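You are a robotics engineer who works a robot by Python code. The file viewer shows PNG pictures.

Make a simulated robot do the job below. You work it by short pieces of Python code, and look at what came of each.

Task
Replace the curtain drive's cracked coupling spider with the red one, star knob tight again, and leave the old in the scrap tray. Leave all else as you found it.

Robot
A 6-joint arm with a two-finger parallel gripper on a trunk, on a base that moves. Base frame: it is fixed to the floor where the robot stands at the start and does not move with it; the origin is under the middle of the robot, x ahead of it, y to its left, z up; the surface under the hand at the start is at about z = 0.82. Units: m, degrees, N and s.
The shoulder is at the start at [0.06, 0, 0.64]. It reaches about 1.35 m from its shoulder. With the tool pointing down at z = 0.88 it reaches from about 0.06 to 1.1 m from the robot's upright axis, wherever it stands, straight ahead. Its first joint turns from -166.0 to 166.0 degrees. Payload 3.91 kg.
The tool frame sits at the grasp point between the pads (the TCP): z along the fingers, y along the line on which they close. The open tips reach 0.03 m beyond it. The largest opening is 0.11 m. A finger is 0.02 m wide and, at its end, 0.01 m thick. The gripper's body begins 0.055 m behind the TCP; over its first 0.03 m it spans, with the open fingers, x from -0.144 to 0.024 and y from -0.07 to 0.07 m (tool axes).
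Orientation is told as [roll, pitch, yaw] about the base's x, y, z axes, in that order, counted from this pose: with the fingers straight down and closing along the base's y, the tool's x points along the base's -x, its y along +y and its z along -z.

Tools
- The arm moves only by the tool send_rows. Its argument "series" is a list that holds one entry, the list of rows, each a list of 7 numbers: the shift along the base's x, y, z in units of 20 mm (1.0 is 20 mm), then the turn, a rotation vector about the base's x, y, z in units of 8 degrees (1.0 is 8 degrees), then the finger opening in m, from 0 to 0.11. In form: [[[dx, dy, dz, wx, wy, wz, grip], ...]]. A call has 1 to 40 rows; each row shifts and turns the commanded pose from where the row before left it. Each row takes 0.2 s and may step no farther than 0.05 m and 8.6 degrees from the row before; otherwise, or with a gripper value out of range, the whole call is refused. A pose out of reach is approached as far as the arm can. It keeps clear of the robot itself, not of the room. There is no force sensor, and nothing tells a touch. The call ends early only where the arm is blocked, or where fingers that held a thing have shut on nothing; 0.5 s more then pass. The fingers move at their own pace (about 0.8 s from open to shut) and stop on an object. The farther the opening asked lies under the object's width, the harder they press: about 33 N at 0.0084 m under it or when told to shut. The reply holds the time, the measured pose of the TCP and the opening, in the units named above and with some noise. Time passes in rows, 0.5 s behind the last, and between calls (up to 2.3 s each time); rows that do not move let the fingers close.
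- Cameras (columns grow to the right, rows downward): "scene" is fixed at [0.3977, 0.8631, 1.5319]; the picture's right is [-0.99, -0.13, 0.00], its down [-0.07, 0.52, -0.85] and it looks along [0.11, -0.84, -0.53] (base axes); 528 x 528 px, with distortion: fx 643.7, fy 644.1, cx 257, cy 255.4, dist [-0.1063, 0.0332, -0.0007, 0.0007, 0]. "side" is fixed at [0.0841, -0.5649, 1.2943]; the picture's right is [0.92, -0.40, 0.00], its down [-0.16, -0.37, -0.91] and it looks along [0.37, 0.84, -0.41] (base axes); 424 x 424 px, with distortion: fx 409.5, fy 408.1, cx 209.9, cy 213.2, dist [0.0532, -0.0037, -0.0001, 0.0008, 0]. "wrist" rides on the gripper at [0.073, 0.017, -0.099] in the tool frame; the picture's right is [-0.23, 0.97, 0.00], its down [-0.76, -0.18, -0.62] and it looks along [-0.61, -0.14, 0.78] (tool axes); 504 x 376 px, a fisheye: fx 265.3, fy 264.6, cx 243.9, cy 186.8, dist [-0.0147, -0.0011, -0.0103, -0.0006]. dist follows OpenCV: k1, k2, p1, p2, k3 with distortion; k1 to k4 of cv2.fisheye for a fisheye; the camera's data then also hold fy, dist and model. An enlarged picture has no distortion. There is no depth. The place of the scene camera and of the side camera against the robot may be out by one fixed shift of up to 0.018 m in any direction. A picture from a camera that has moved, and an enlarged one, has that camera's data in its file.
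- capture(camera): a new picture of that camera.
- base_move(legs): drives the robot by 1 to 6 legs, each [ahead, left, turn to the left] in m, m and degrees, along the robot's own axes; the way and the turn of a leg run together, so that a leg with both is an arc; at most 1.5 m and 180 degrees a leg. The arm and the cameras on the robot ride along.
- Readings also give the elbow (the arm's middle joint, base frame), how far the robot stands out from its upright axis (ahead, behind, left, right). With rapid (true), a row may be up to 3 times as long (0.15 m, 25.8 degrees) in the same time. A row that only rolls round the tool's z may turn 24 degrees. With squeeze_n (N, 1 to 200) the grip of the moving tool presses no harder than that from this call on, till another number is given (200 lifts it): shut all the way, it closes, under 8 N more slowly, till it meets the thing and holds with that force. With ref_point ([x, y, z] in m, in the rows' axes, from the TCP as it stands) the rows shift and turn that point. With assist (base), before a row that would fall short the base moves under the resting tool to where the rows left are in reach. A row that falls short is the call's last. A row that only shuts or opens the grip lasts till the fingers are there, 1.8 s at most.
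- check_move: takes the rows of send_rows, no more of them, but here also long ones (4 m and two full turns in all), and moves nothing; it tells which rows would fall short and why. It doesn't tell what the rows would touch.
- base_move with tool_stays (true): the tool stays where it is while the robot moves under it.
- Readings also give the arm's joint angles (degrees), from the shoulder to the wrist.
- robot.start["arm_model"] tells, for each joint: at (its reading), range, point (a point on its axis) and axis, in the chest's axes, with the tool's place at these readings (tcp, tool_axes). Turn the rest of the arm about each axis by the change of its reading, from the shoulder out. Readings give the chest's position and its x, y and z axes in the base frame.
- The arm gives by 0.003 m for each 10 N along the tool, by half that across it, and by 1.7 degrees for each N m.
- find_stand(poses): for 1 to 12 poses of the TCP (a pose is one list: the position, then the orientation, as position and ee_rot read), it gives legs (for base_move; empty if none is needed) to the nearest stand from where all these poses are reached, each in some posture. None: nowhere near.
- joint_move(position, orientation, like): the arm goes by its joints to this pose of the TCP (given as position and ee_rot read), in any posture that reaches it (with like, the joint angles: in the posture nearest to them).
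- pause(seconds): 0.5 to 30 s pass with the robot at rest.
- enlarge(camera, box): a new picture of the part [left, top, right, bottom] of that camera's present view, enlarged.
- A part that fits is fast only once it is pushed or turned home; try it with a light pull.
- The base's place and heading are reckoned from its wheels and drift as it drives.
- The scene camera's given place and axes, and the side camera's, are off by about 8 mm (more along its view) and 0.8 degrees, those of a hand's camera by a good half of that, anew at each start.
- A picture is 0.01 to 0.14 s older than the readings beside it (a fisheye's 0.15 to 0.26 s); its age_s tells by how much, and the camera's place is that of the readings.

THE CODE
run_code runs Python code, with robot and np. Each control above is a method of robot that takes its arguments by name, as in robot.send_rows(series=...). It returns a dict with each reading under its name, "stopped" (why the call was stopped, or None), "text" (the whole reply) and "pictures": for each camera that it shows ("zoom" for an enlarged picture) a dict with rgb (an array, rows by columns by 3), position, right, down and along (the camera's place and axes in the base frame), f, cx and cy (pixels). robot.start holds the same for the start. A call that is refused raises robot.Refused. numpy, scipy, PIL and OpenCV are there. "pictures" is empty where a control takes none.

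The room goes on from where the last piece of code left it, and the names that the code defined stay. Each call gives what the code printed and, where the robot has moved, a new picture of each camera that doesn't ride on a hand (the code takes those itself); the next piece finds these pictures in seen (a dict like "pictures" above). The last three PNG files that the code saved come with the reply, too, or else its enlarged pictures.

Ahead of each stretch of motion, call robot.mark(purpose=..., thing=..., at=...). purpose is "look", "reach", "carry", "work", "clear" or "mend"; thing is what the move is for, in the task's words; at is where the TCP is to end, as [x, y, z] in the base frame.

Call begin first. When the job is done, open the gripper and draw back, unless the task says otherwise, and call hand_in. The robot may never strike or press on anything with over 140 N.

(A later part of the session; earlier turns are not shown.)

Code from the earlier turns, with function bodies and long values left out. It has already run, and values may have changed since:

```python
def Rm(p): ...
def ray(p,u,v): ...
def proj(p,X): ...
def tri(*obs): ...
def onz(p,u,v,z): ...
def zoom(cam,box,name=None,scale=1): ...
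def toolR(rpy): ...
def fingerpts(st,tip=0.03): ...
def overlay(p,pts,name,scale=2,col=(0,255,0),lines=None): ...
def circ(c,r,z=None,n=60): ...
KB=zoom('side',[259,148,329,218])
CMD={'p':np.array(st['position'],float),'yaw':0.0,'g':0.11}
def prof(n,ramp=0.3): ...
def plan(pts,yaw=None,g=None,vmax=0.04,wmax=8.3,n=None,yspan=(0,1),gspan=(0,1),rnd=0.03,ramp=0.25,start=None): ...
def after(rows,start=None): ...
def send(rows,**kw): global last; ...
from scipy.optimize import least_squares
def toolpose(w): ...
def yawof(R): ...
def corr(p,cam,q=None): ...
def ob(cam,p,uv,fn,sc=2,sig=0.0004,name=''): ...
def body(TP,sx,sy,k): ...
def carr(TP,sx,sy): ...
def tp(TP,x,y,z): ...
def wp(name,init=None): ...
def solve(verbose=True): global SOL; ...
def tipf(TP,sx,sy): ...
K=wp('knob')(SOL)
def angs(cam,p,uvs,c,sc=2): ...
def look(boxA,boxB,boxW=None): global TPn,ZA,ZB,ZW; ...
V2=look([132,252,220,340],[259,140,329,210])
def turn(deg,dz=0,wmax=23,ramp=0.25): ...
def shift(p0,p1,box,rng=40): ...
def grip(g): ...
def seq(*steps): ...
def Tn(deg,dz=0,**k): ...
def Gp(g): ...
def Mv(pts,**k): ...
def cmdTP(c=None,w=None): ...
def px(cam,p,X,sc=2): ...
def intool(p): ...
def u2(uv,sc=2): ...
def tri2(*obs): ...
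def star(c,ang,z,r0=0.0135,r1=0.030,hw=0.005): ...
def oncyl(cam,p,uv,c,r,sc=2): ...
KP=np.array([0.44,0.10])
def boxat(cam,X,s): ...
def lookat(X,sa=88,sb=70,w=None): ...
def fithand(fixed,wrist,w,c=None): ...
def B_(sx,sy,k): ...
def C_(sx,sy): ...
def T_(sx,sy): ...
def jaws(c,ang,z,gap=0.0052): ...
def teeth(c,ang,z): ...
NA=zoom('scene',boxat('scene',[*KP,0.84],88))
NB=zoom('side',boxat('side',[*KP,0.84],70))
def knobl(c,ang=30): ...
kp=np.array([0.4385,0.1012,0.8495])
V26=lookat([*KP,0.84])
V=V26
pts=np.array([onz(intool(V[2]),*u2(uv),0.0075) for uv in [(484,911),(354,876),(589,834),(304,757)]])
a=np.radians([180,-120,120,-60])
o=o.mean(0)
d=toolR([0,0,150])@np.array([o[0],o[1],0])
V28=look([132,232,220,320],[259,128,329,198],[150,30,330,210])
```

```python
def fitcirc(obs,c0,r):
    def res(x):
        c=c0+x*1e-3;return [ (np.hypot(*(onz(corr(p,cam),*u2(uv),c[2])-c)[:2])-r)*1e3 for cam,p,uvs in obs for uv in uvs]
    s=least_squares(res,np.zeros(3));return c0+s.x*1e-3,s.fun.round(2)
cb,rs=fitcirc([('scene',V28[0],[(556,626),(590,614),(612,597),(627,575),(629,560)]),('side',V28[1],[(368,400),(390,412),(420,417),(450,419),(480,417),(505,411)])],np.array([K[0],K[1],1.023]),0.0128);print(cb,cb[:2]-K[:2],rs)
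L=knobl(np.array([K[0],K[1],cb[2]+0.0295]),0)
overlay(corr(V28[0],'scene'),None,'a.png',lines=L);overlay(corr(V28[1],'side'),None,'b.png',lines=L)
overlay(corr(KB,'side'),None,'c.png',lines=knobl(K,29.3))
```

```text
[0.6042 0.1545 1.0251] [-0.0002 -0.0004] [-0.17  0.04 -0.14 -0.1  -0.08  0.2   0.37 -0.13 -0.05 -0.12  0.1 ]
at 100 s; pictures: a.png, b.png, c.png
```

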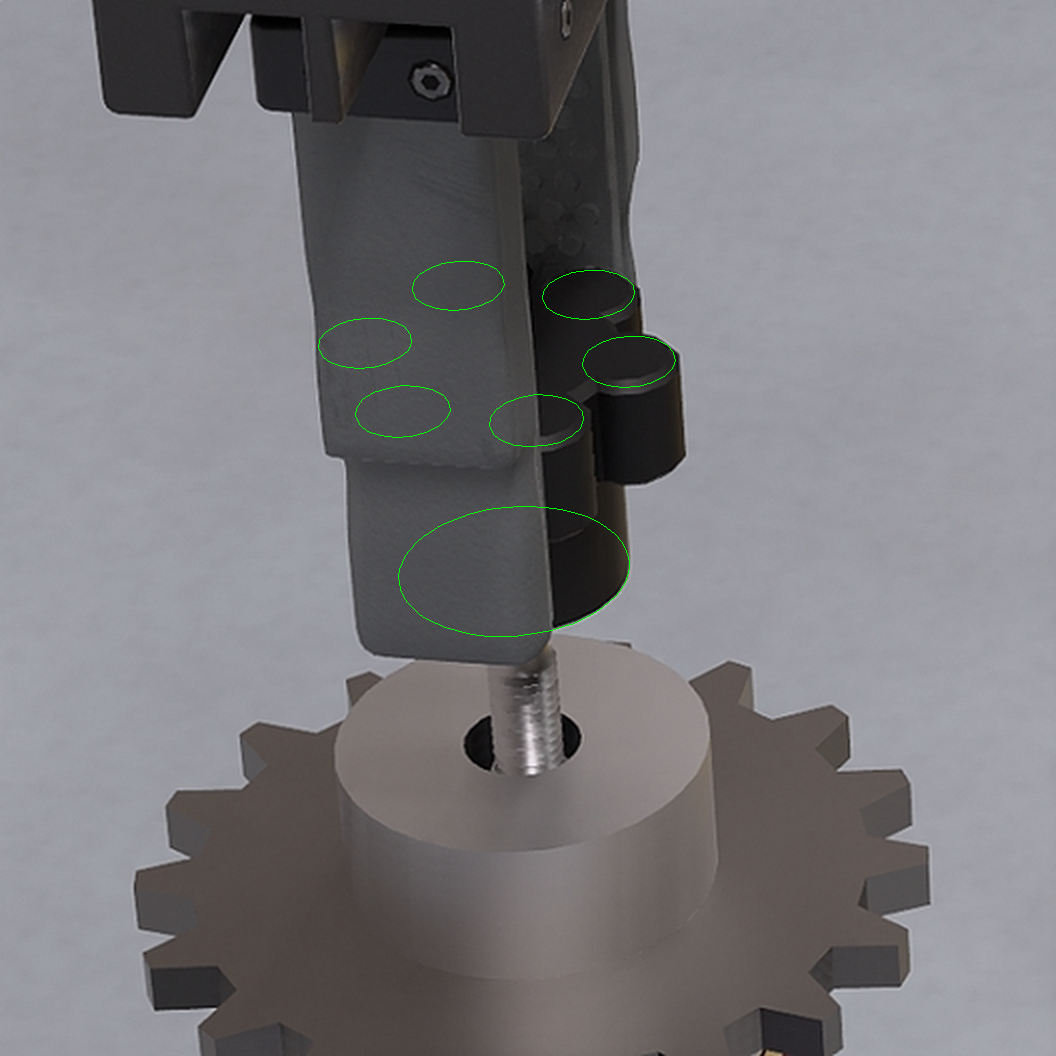

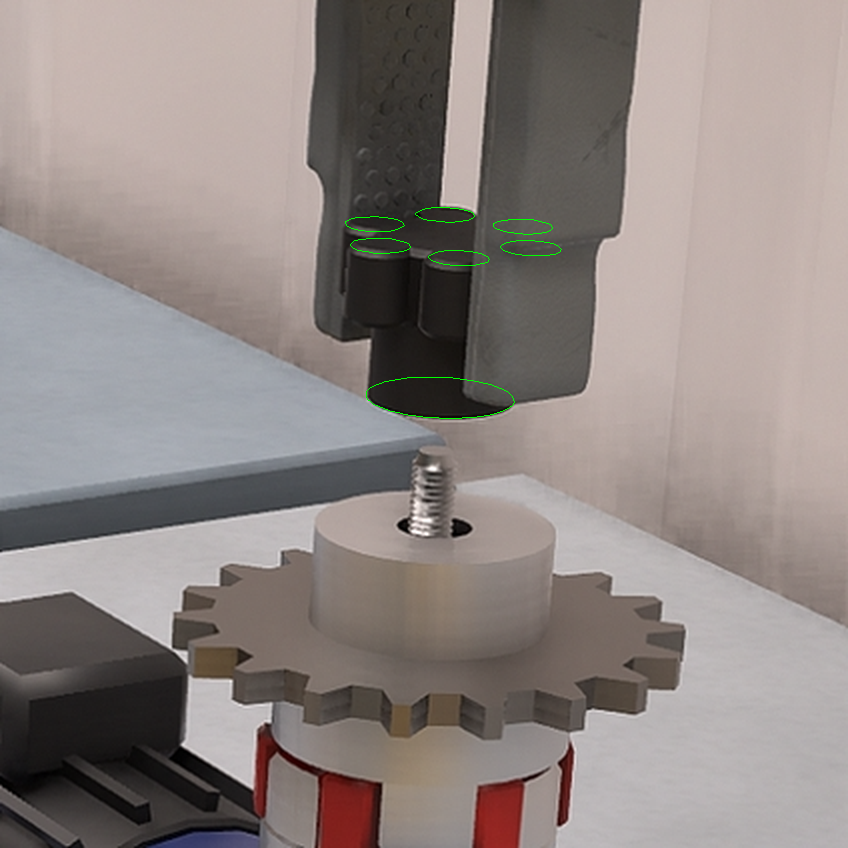

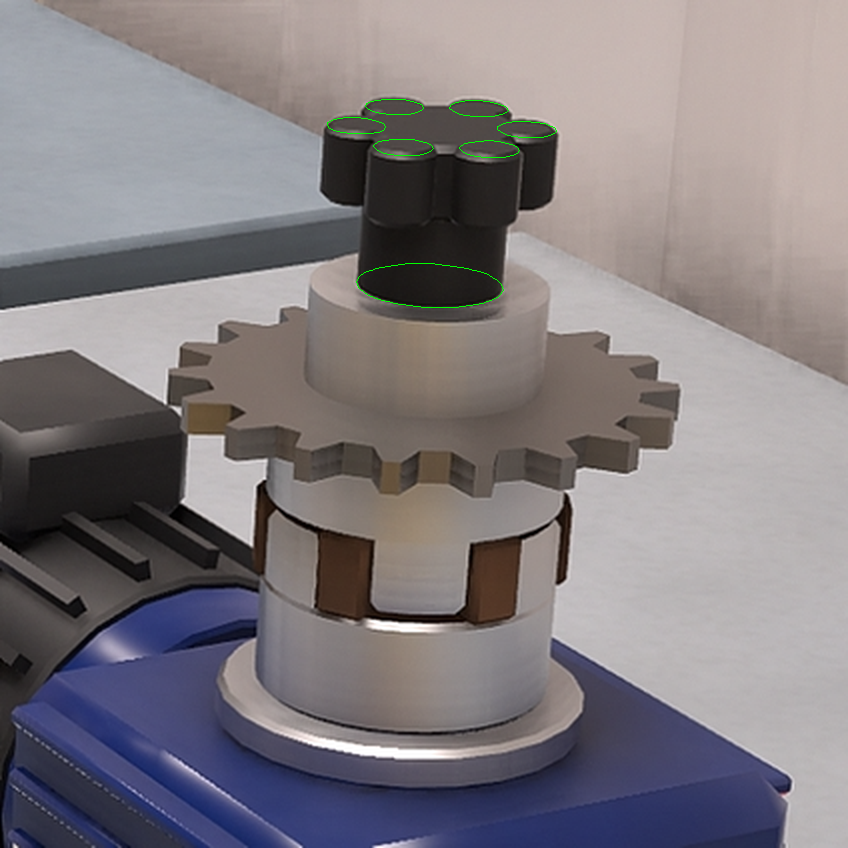

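```python
CMD['p']=CMD['p']+np.array([0,-0.0002,0])
robot.mark(purpose='carry',thing='star knob',at=[K[0],K[1],1.042])
send(plan([[K[0],K[1],1.0395]],vmax=0.006,ramp=0.3))
V29=look([132,252,220,340],[259,140,329,210])
L=knobl(np.array([K[0],K[1],K[2]+0.005]),0)
overlay(corr(V29[0],'scene'),None,'a.png',lines=L);overlay(corr(V29[1],'side'),None,'b.png',lines=L)
```

```text
t 100.7 n 5 cmd [0.6044 0.1549 1.0395] 180.0 | pos [0.6054, 0.1555, 1.0423] [0.1, -0.1, -179.9] w 0.0363 J7 -164.2 stop None
tool [0.6059 0.1547 1.0433] -179.75 [-0.0032 -0.0014 -1.    ]
at 101 s; pictures: scene, side, c.png, a.png, b.png
```

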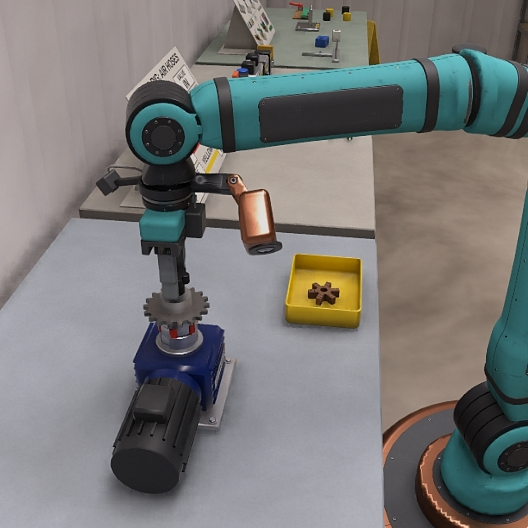

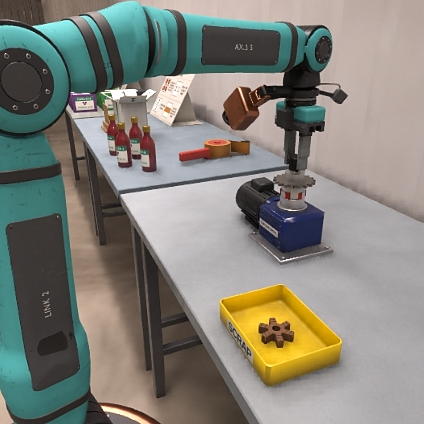

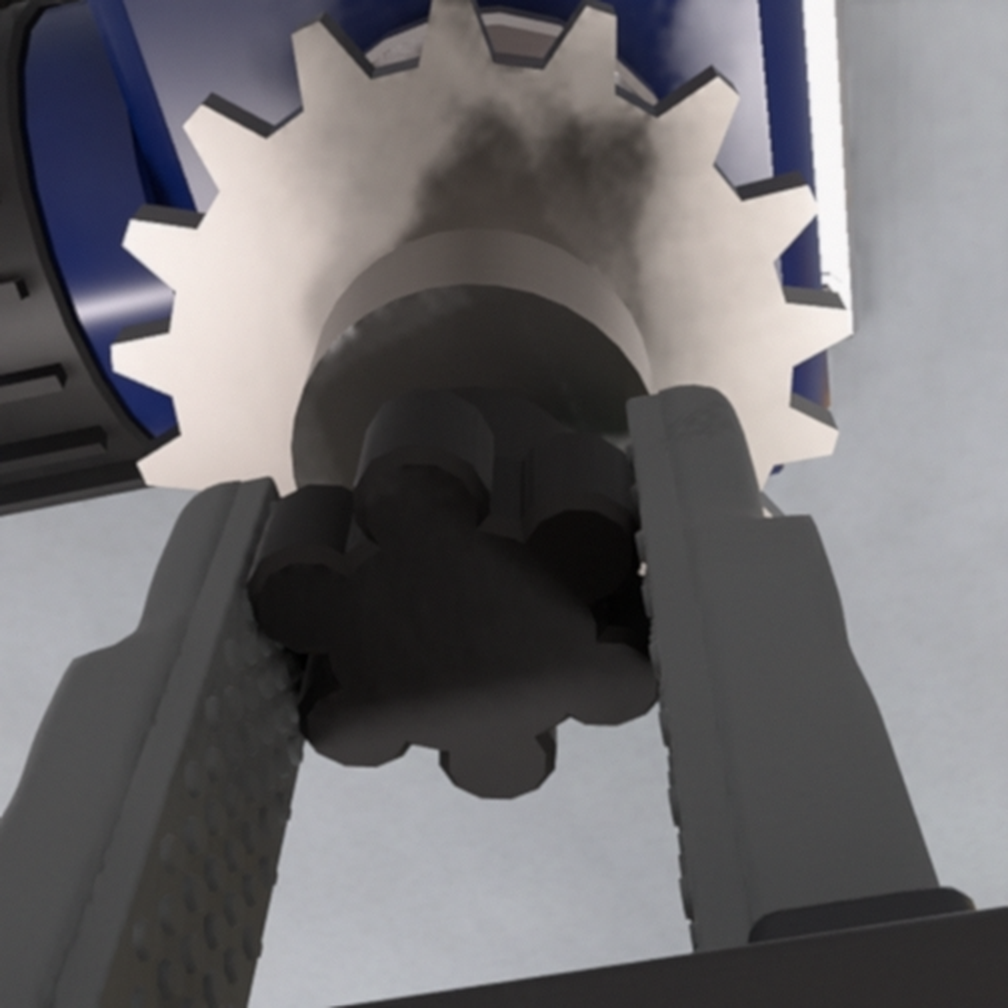

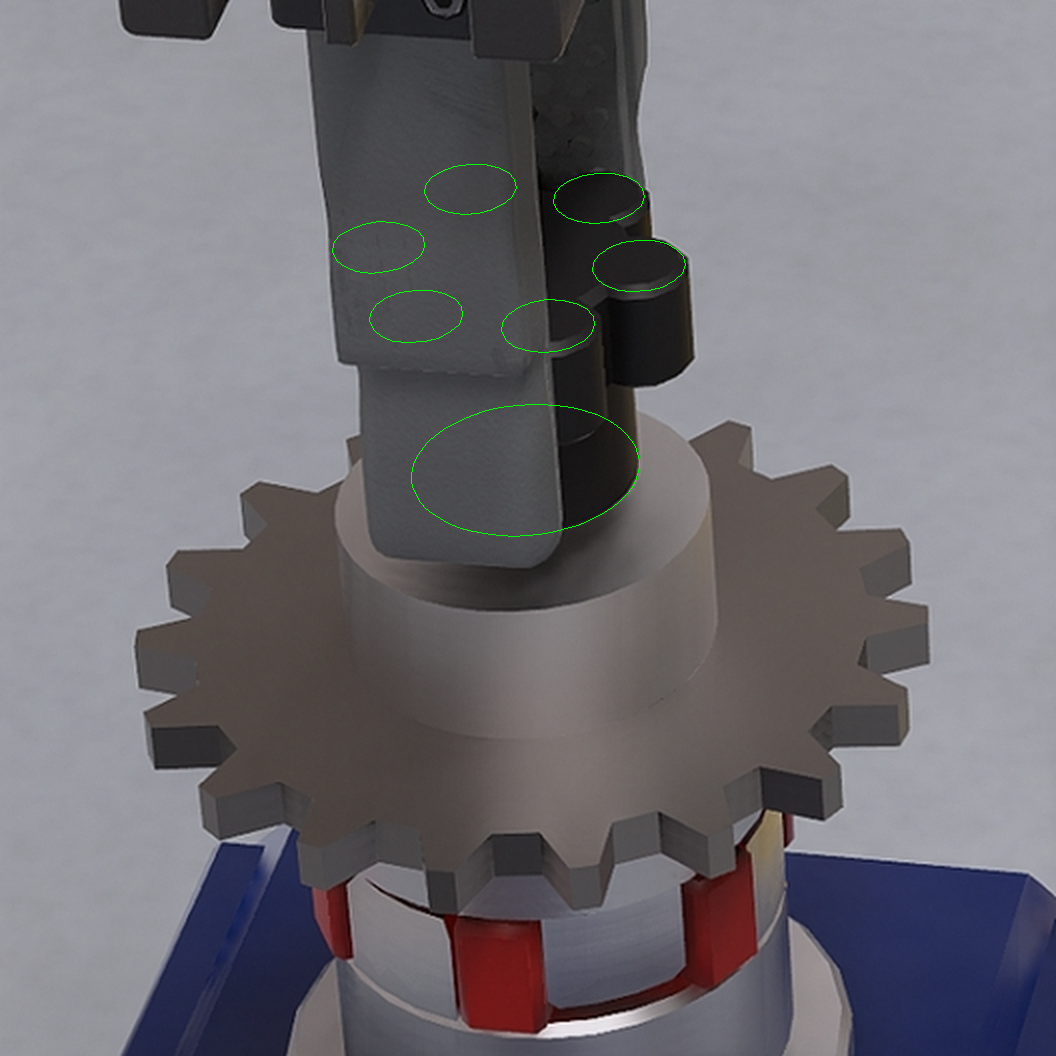

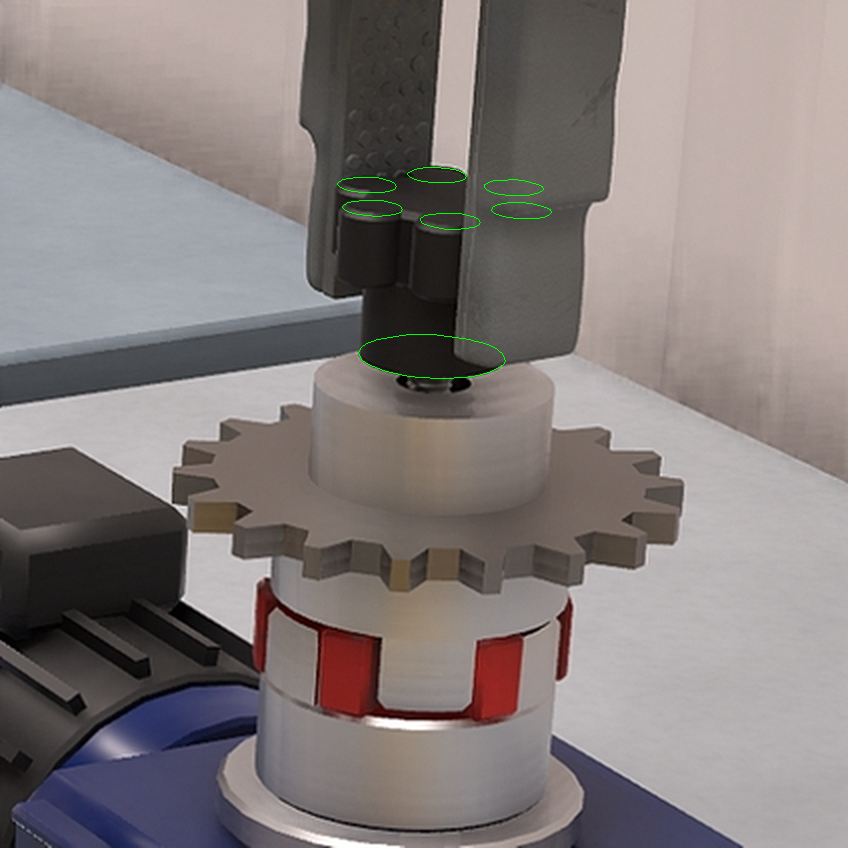

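```python
robot.mark(purpose='work',thing='star knob',at=[K[0],K[1],1.041])
send(seq(Tn(-330,-0.0008)))
V30=look([132,252,220,340],[259,140,329,210])
def kh(V):
    a=shift(V2[0],V[0],(325,285,400,400),45);b=shift(V2[1],V[1],(372,188,500,300),45)
    print('knob height mm',round(-a[1]/7.3,2),round(-b[1]/5.35,2),a,b);return -a[1]/7.3
kh(V30)
```

```text
t 104.6 n 17 cmd [0.6044 0.1549 1.0387] -150.0 | pos [0.606, 0.1547, 1.0406] [0.2, 0.0, -149.9] w 0.0363 J7 165.9 stop None
tool [0.6048 0.1555 1.0405] -149.91 [-0.0014 -0.0024 -1.    ]
knob height mm 3.77 3.83 (-2.0, -27.5, 0.976) (1.0, -20.5, 0.993)
at 105 s; pictures: scene, side, a.png, b.png, c.png
```

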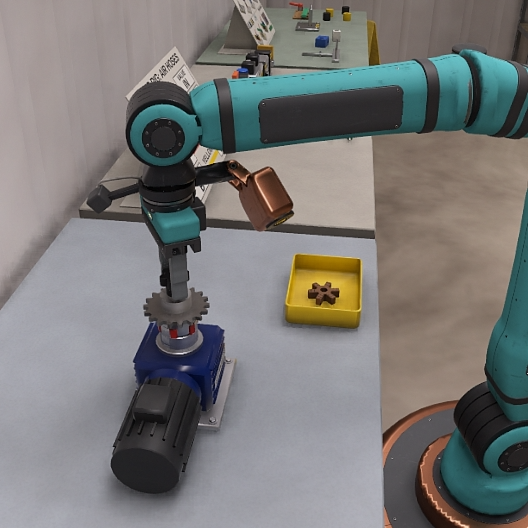

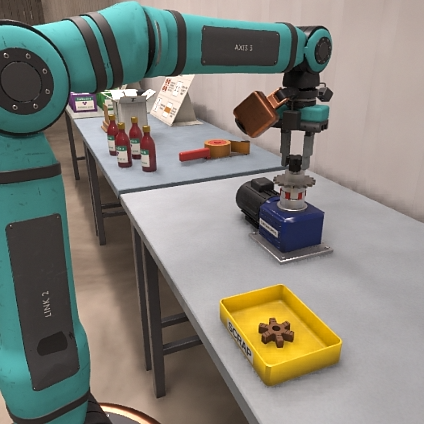

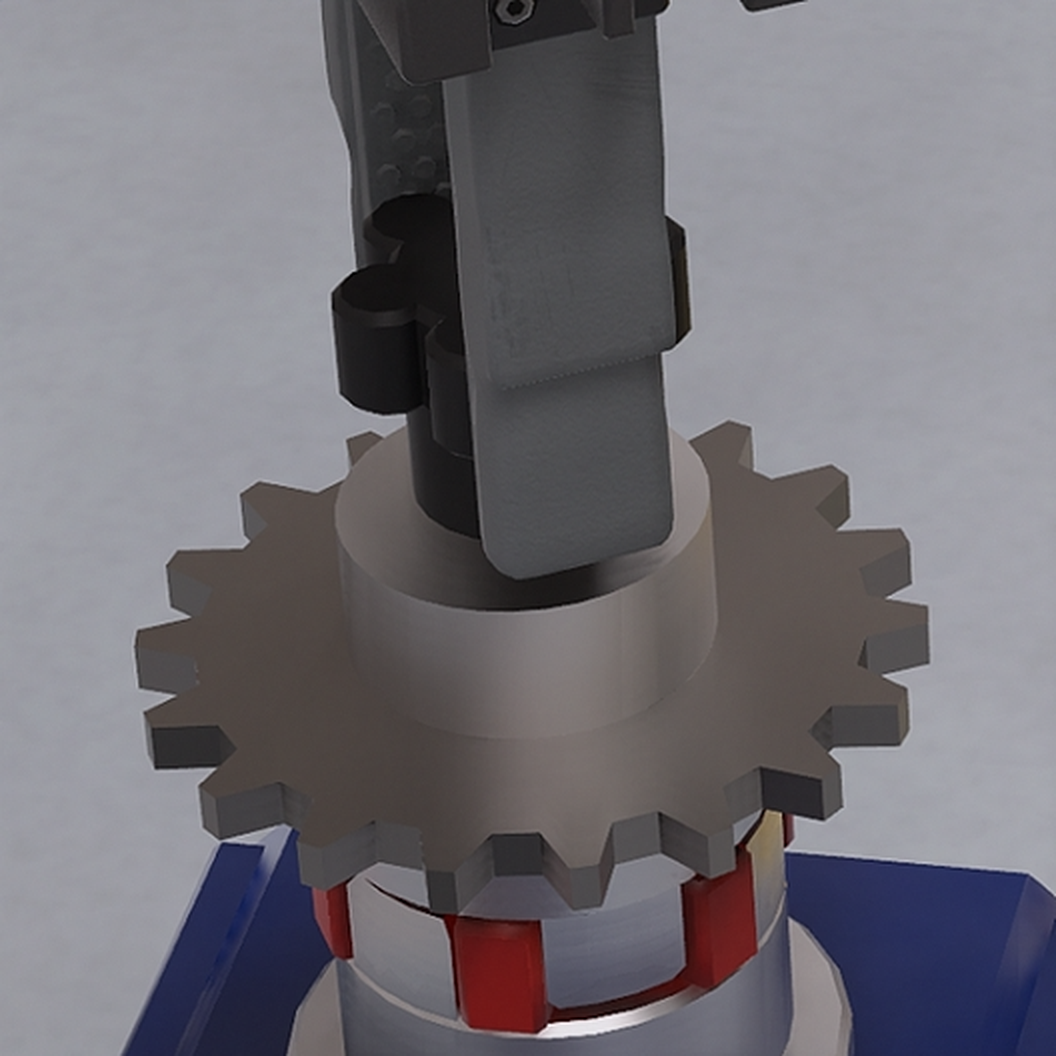

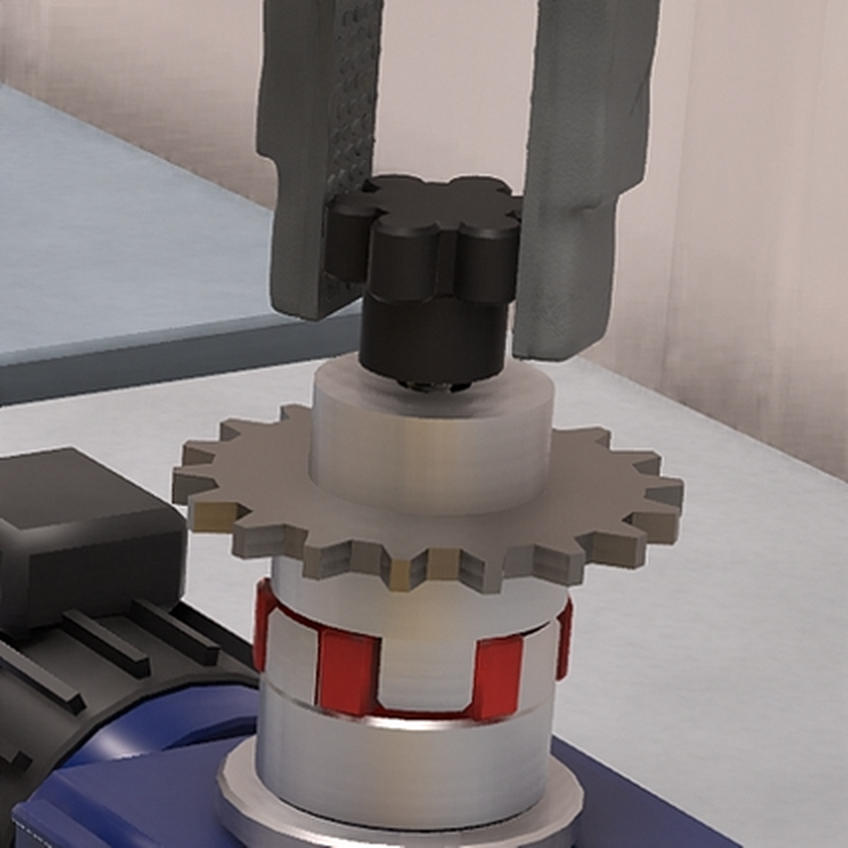

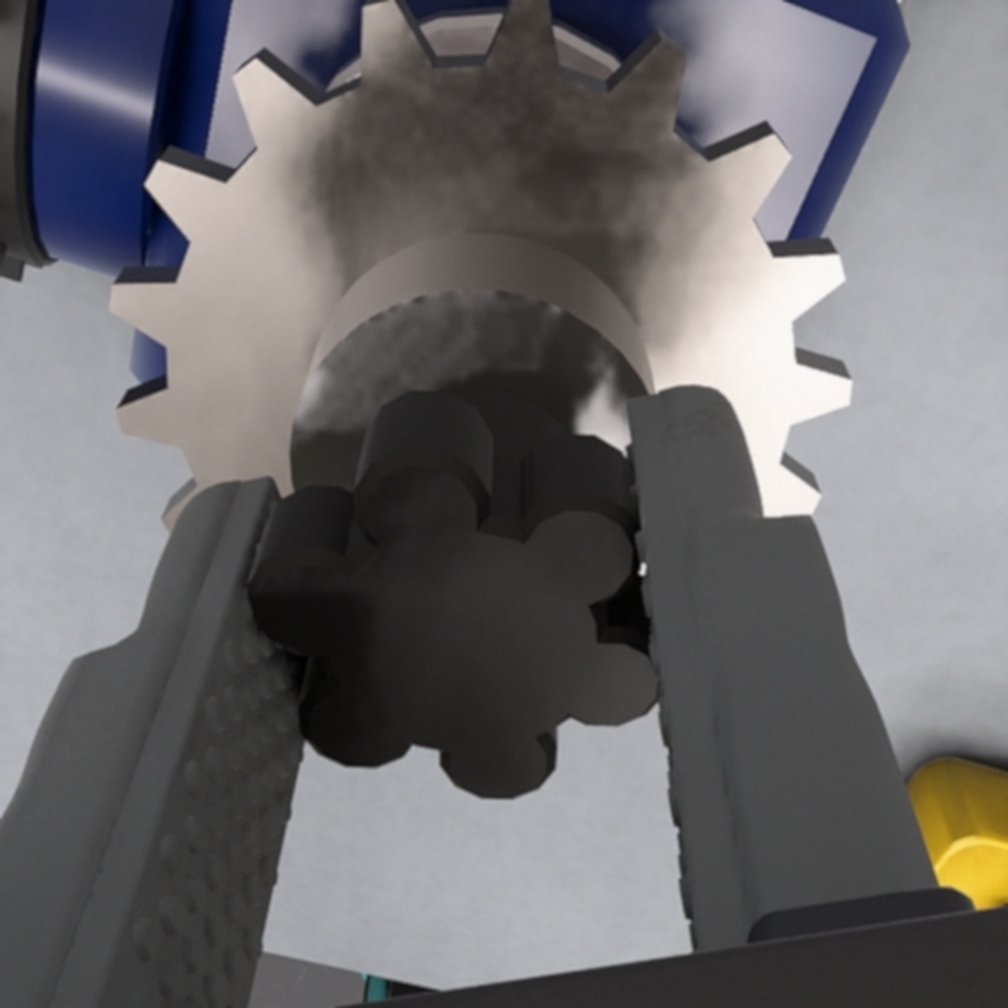

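```python
CMD['p']=CMD['p']+np.array([0.0006,0,0])
hp=3.8
for i in range(3):
    robot.mark(purpose='work',thing='star knob',at=[K[0],K[1],1.040-0.001*i])
    z=CMD['p'][2]+(0.002 if i==0 else 0)
    send(seq(Gp(0.052),Mv([[K[0],K[1],z]],yaw=150,wmax=23.5,ramp=0.2),Gp(0),Tn(-300,-0.00105)))
    Vn=look([132,252,220,340],[259,140,329,210]);h=kh(Vn)
    if last['stopped'] or abs(hp-h-1.04)>0.3:break
    hp=h
```

```text
t 112.7 n 34 cmd [0.6044 0.1549 1.0397] -150.0 | pos [0.6063, 0.1554, 1.0394] [0.2, 0.1, -149.7] w 0.0364 J7 165.7 stop None
tool [0.6043 0.156  1.0384] -149.78 [ 0.001  -0.0028 -1.    ]
knob height mm 2.6 2.8 (-1.0, -19.0, 0.965) (0.5, -15.0, 0.989)
t 120.7 n 34 cmd [0.6044 0.1549 1.0386] -150.0 | pos [0.6057, 0.1561, 1.0358] [0.3, 0.1, -149.9] w 0.0366 J7 165.9 stop None
tool [0.6064 0.1562 1.0364] -149.92 [ 0.001  -0.0026 -1.    ]
knob height mm 1.58 1.78 (0.0, -11.5, 0.961) (-0.5, -9.5, 0.987)
t 128.8 n 34 cmd [0.6044 0.1549 1.0376] -150.0 | pos [0.6067, 0.156, 1.0364] [0.2, -0.2, -150.0] w 0.0363 J7 166.1 stop None
tool [0.6069 0.1561 1.0371] -150.19 [-0.0019 -0.0039 -1.    ]
knob height mm 0.55 0.75 (0.5, -4.0, 0.962) (0.0, -4.0, 0.988)
at 129 s; pictures: scene, side, a.png, b.png, c.png
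```

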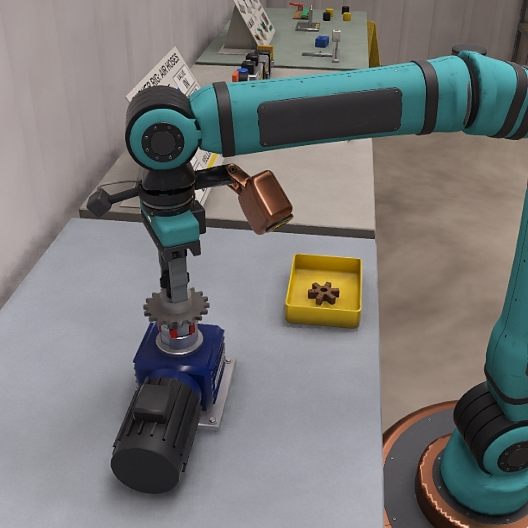

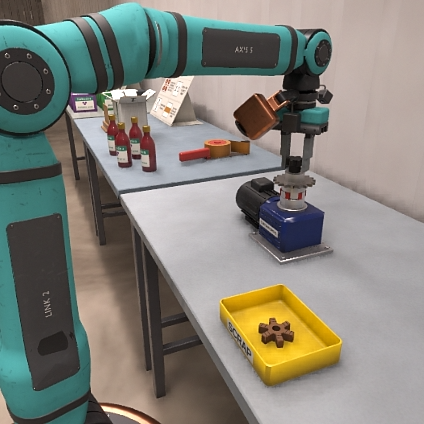

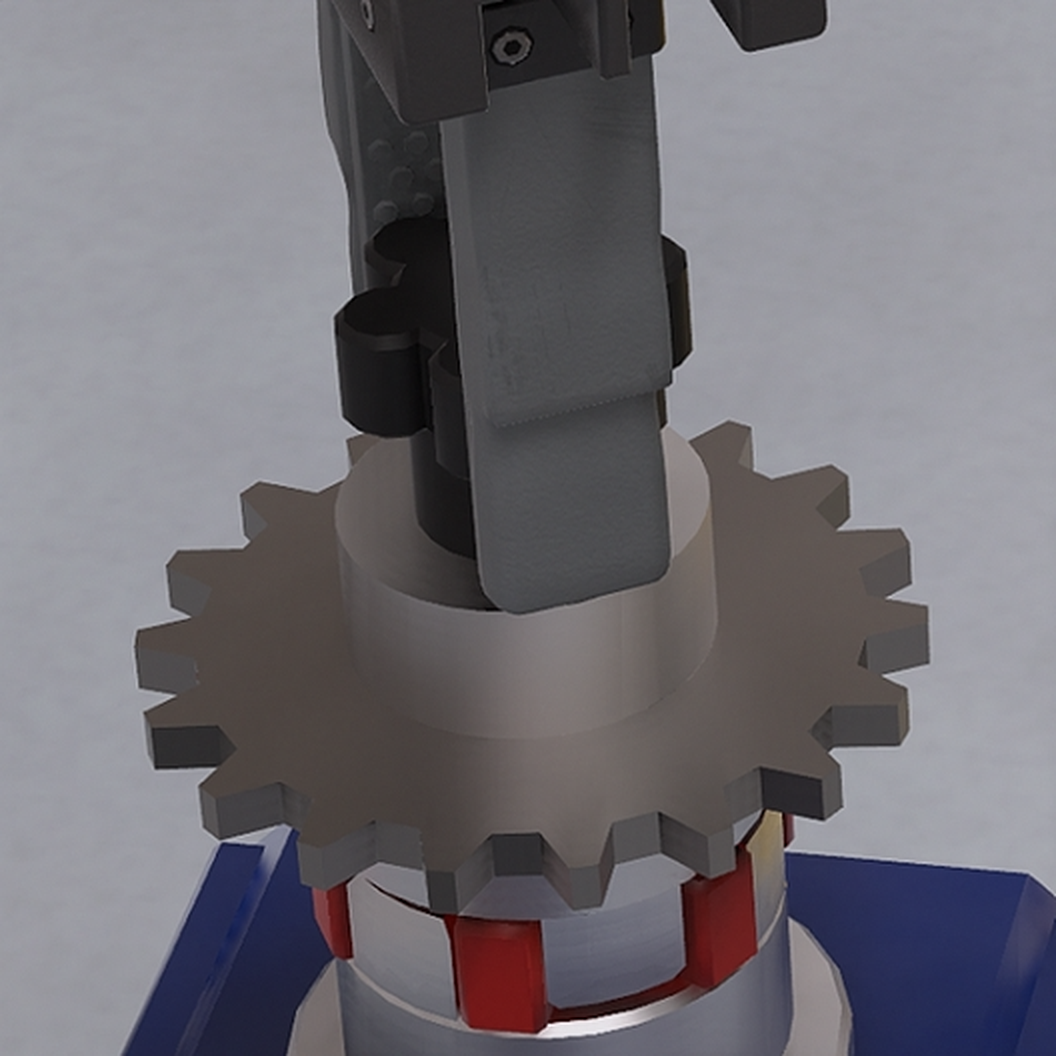

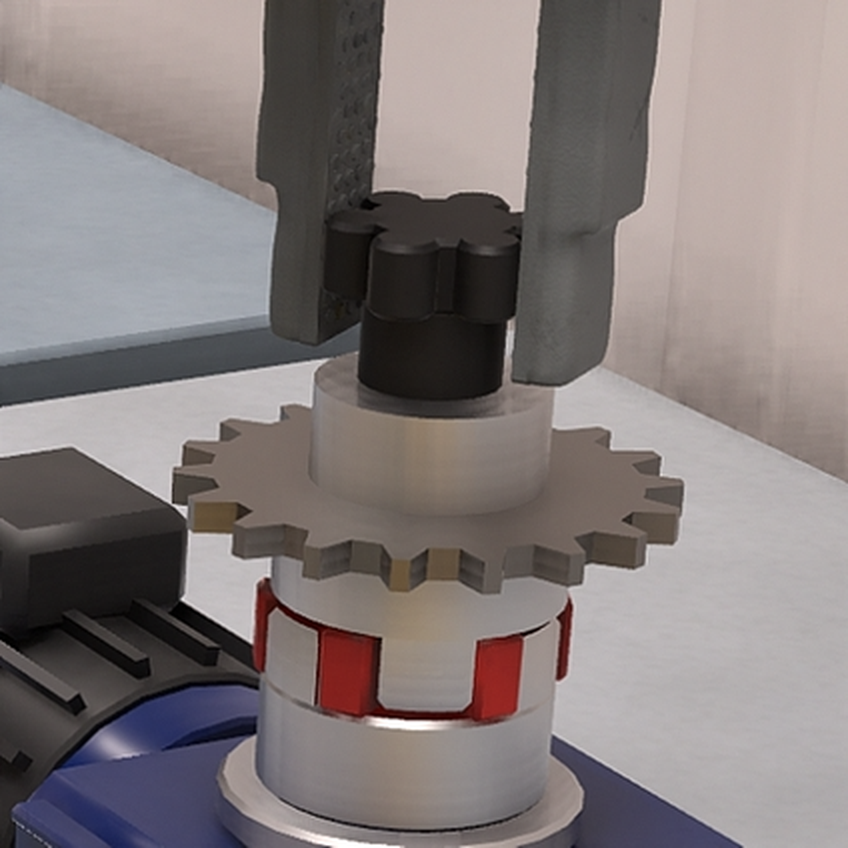

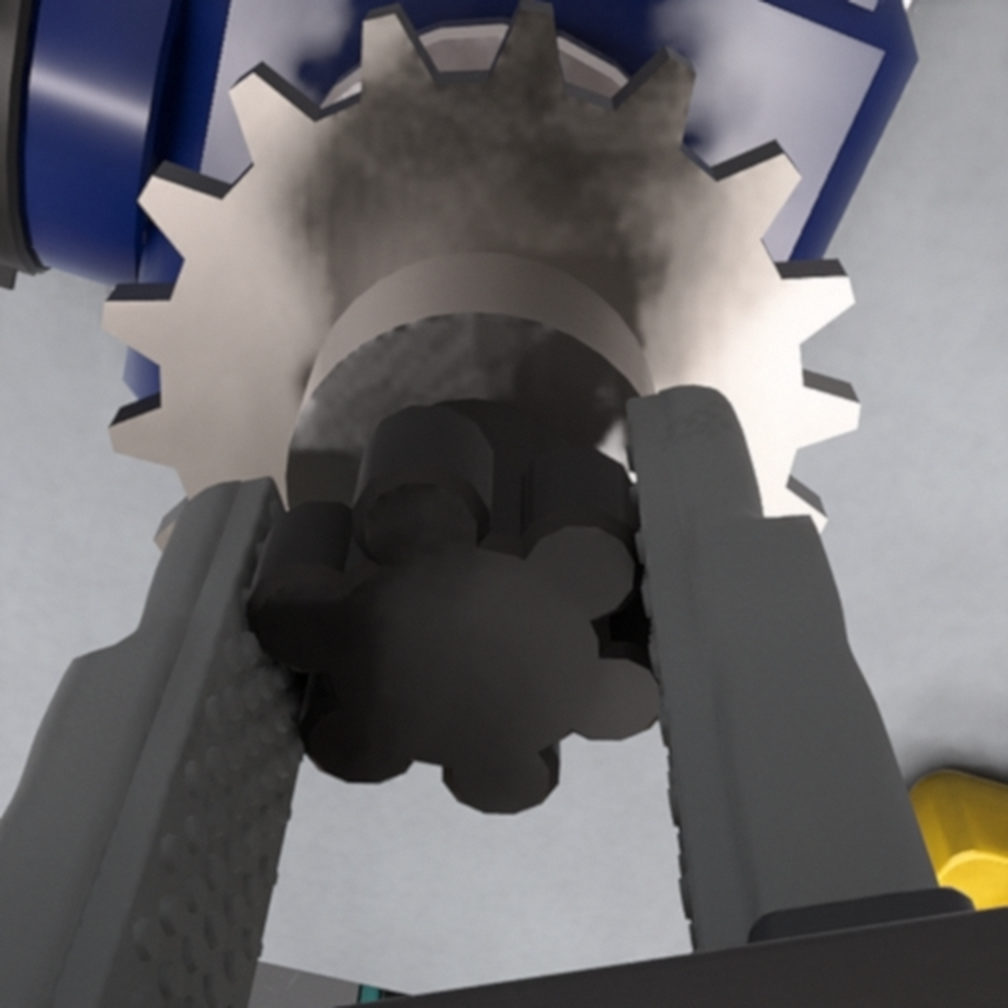

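```python
V31=Vn
CMD['p']=CMD['p']+np.array([0.0014,-0.0001,-0.0008])
robot.mark(purpose='work',thing='star knob',at=[K[0],K[1],1.037])
send(seq(Gp(0.052),Mv([[K[0],K[1],1.038]],yaw=150,wmax=23.5,ramp=0.2),Gp(0),Tn(-200,-0.0007,ramp=0.35)))
V32=look([132,252,220,340],[259,140,329,210])
print('lag',last['ee_rot'][2]-CMD['yaw'])
```

```text
t 136.3 n 31 cmd [0.6044 0.1549 1.0373] -50.0 | pos [0.6044, 0.1545, 1.0367] [0.2, 0.0, -50.4] w 0.0363 J7 66.2 stop None
tool [0.605  0.155  1.0376] -50.33 [ 0.0032  0.0007 -1.    ]
lag -0.3999999999999986
at 136 s; pictures: scene, side, a.png, b.png, c.png
```

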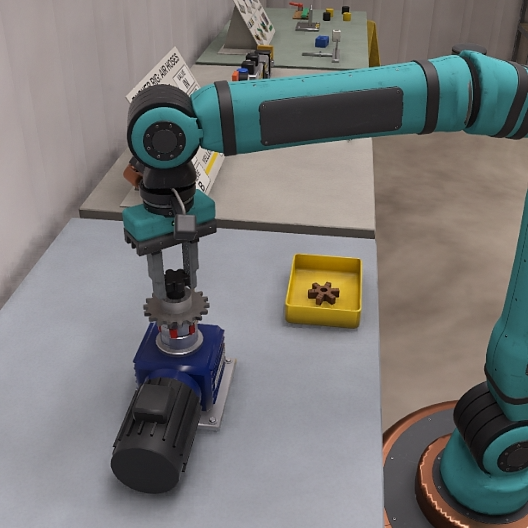

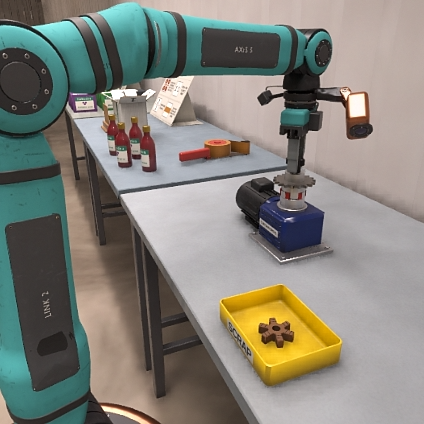

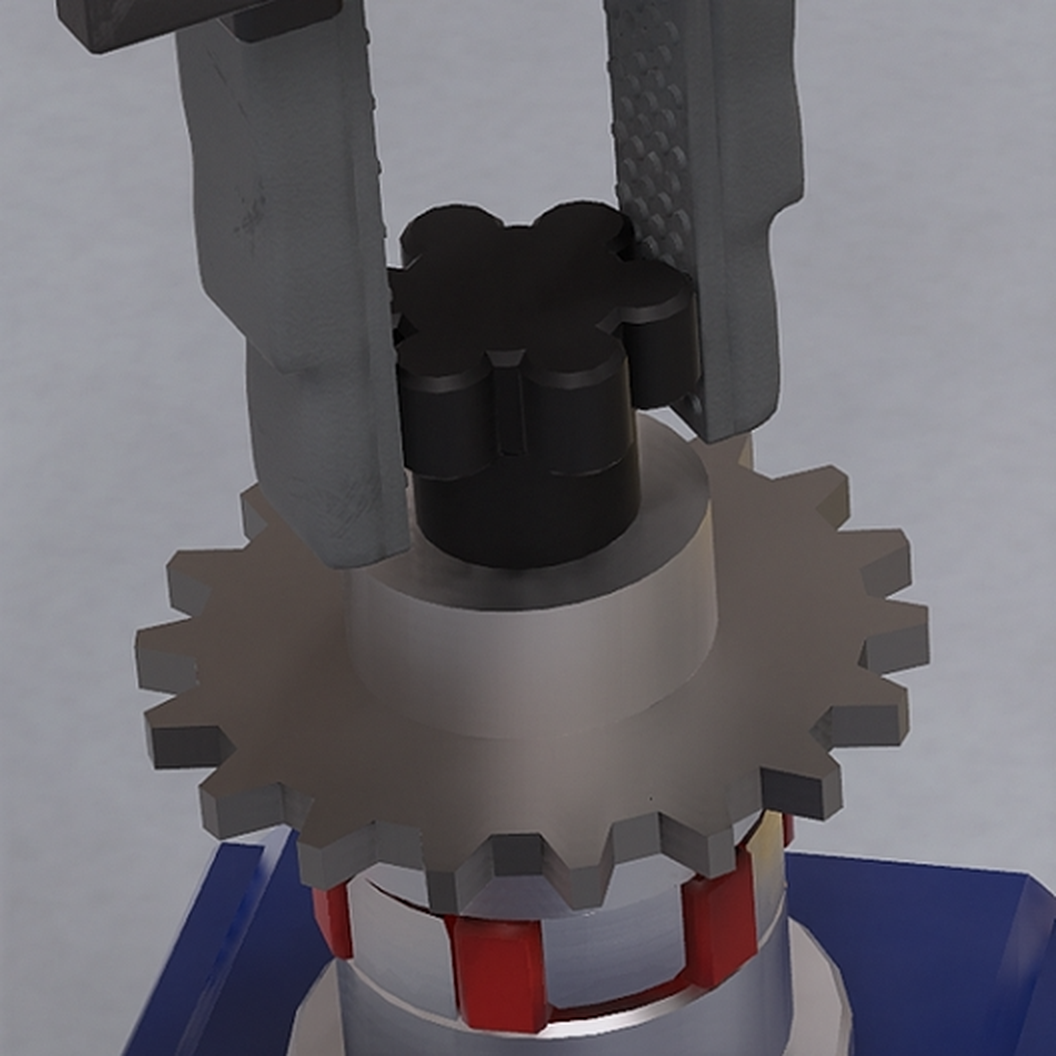

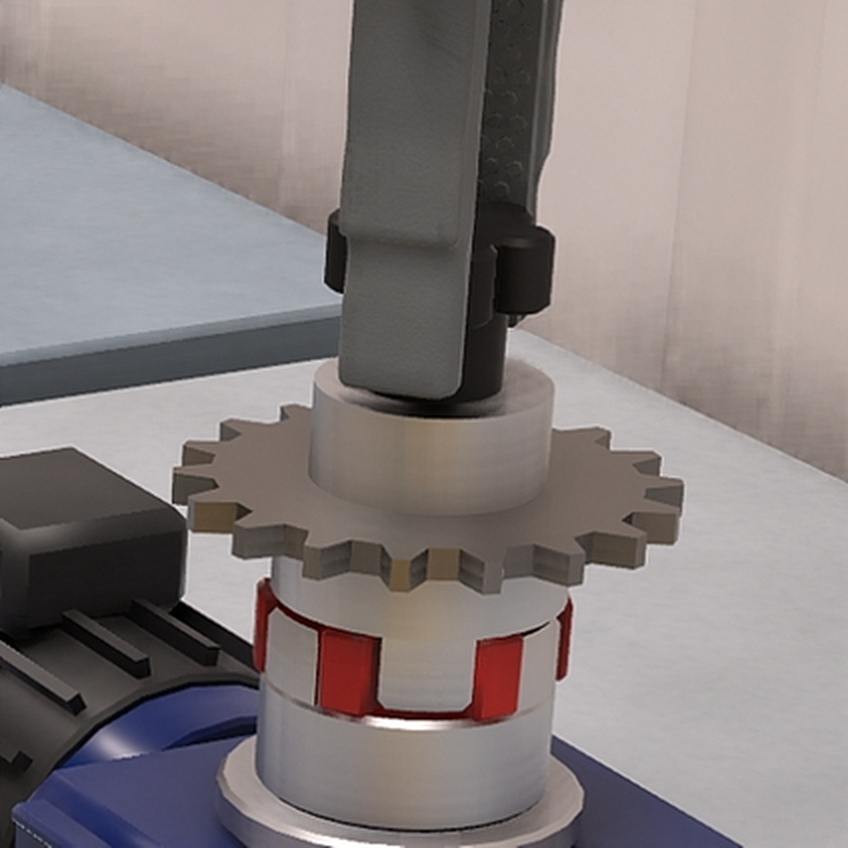

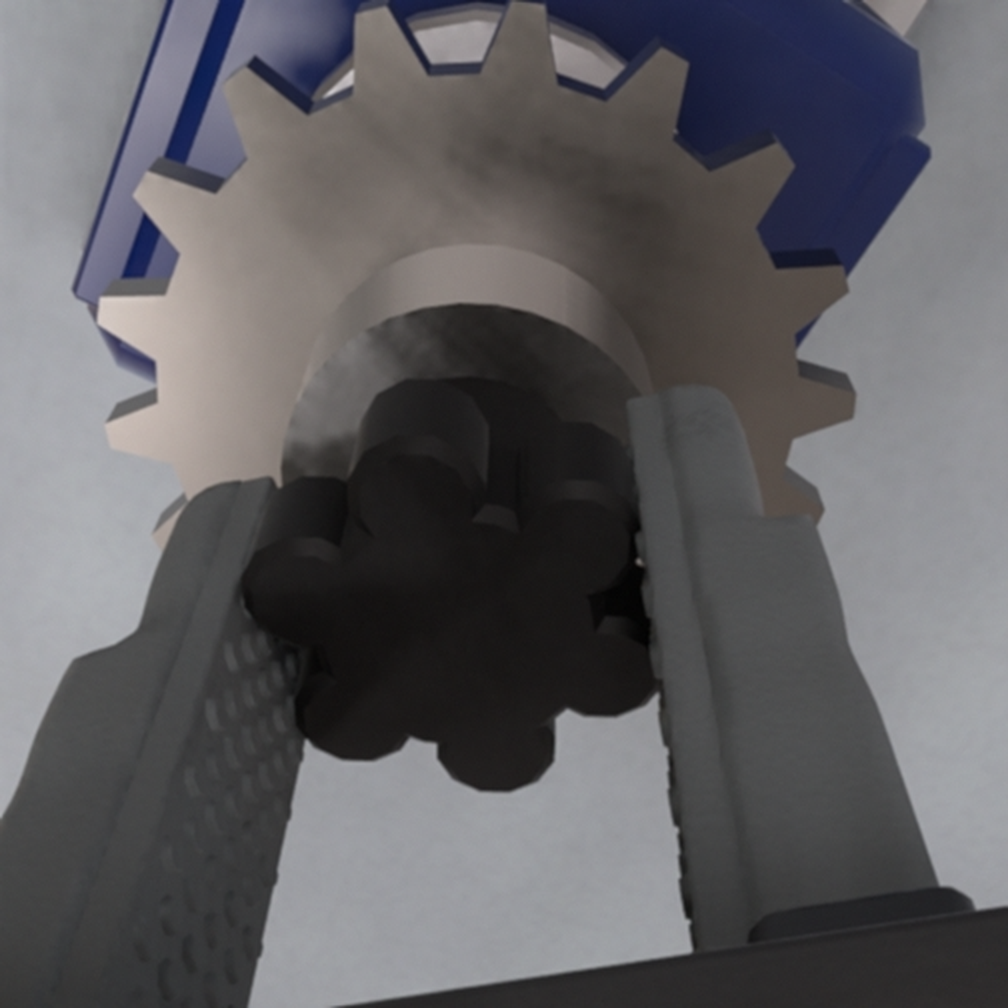

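```python
robot.mark(purpose='work',thing='star knob',at=[K[0],K[1],1.037])
TV=[]
for i in range(4):
    send(plan([CMD['p']],yaw=CMD['yaw']-18,n=3))
    Vn=look([132,252,220,340],[259,140,329,210]);TV.append(Vn)
    lag=last['ee_rot'][2]-CMD['yaw'];print('lag',round(lag,2),'in-hand lobe',shift(V32[2],Vn[2],(425,725,570,805),10))
    if last['stopped'] or lag>1.0 or last['gripper_width']>0.0371:break
```

```text
t 137.4 n 3 cmd [0.6044 0.1549 1.0373] -68.0 | pos [0.6042, 0.1544, 1.0366] [0.2, 0.1, -67.7] w 0.0363 J7 83.7 stop None
tool [0.6046 0.1547 1.0377] -67.83 [ 0.0028 -0.0014 -1.    ]
lag 0.3 in-hand lobe (0.0, 0.0, 0.996)
t 138.3 n 3 cmd [0.6044 0.1549 1.0373] -86.0 | pos [0.604, 0.1544, 1.0366] [0.2, -0.1, -85.2] w 0.0363 J7 101.0 stop None
tool [0.6053 0.1551 1.0366] -85.09 [ 0.003 -0.    -1.   ]
lag 0.8 in-hand lobe (0.0, 0.5, 0.996)
t 139.3 n 3 cmd [0.6044 0.1549 1.0373] -104.0 | pos [0.6049, 0.1564, 1.0374] [0.0, -0.1, -103.0] w 0.0377 J7 119.0 stop None
tool [0.6062 0.1559 1.0363] -102.9 [ 0.0012 -0.0048 -1.    ]
lag 1.0 in-hand lobe (10.0, 10.0, 0.804)
at 139 s; pictures: scene, side, a.png, b.png, c.png
```

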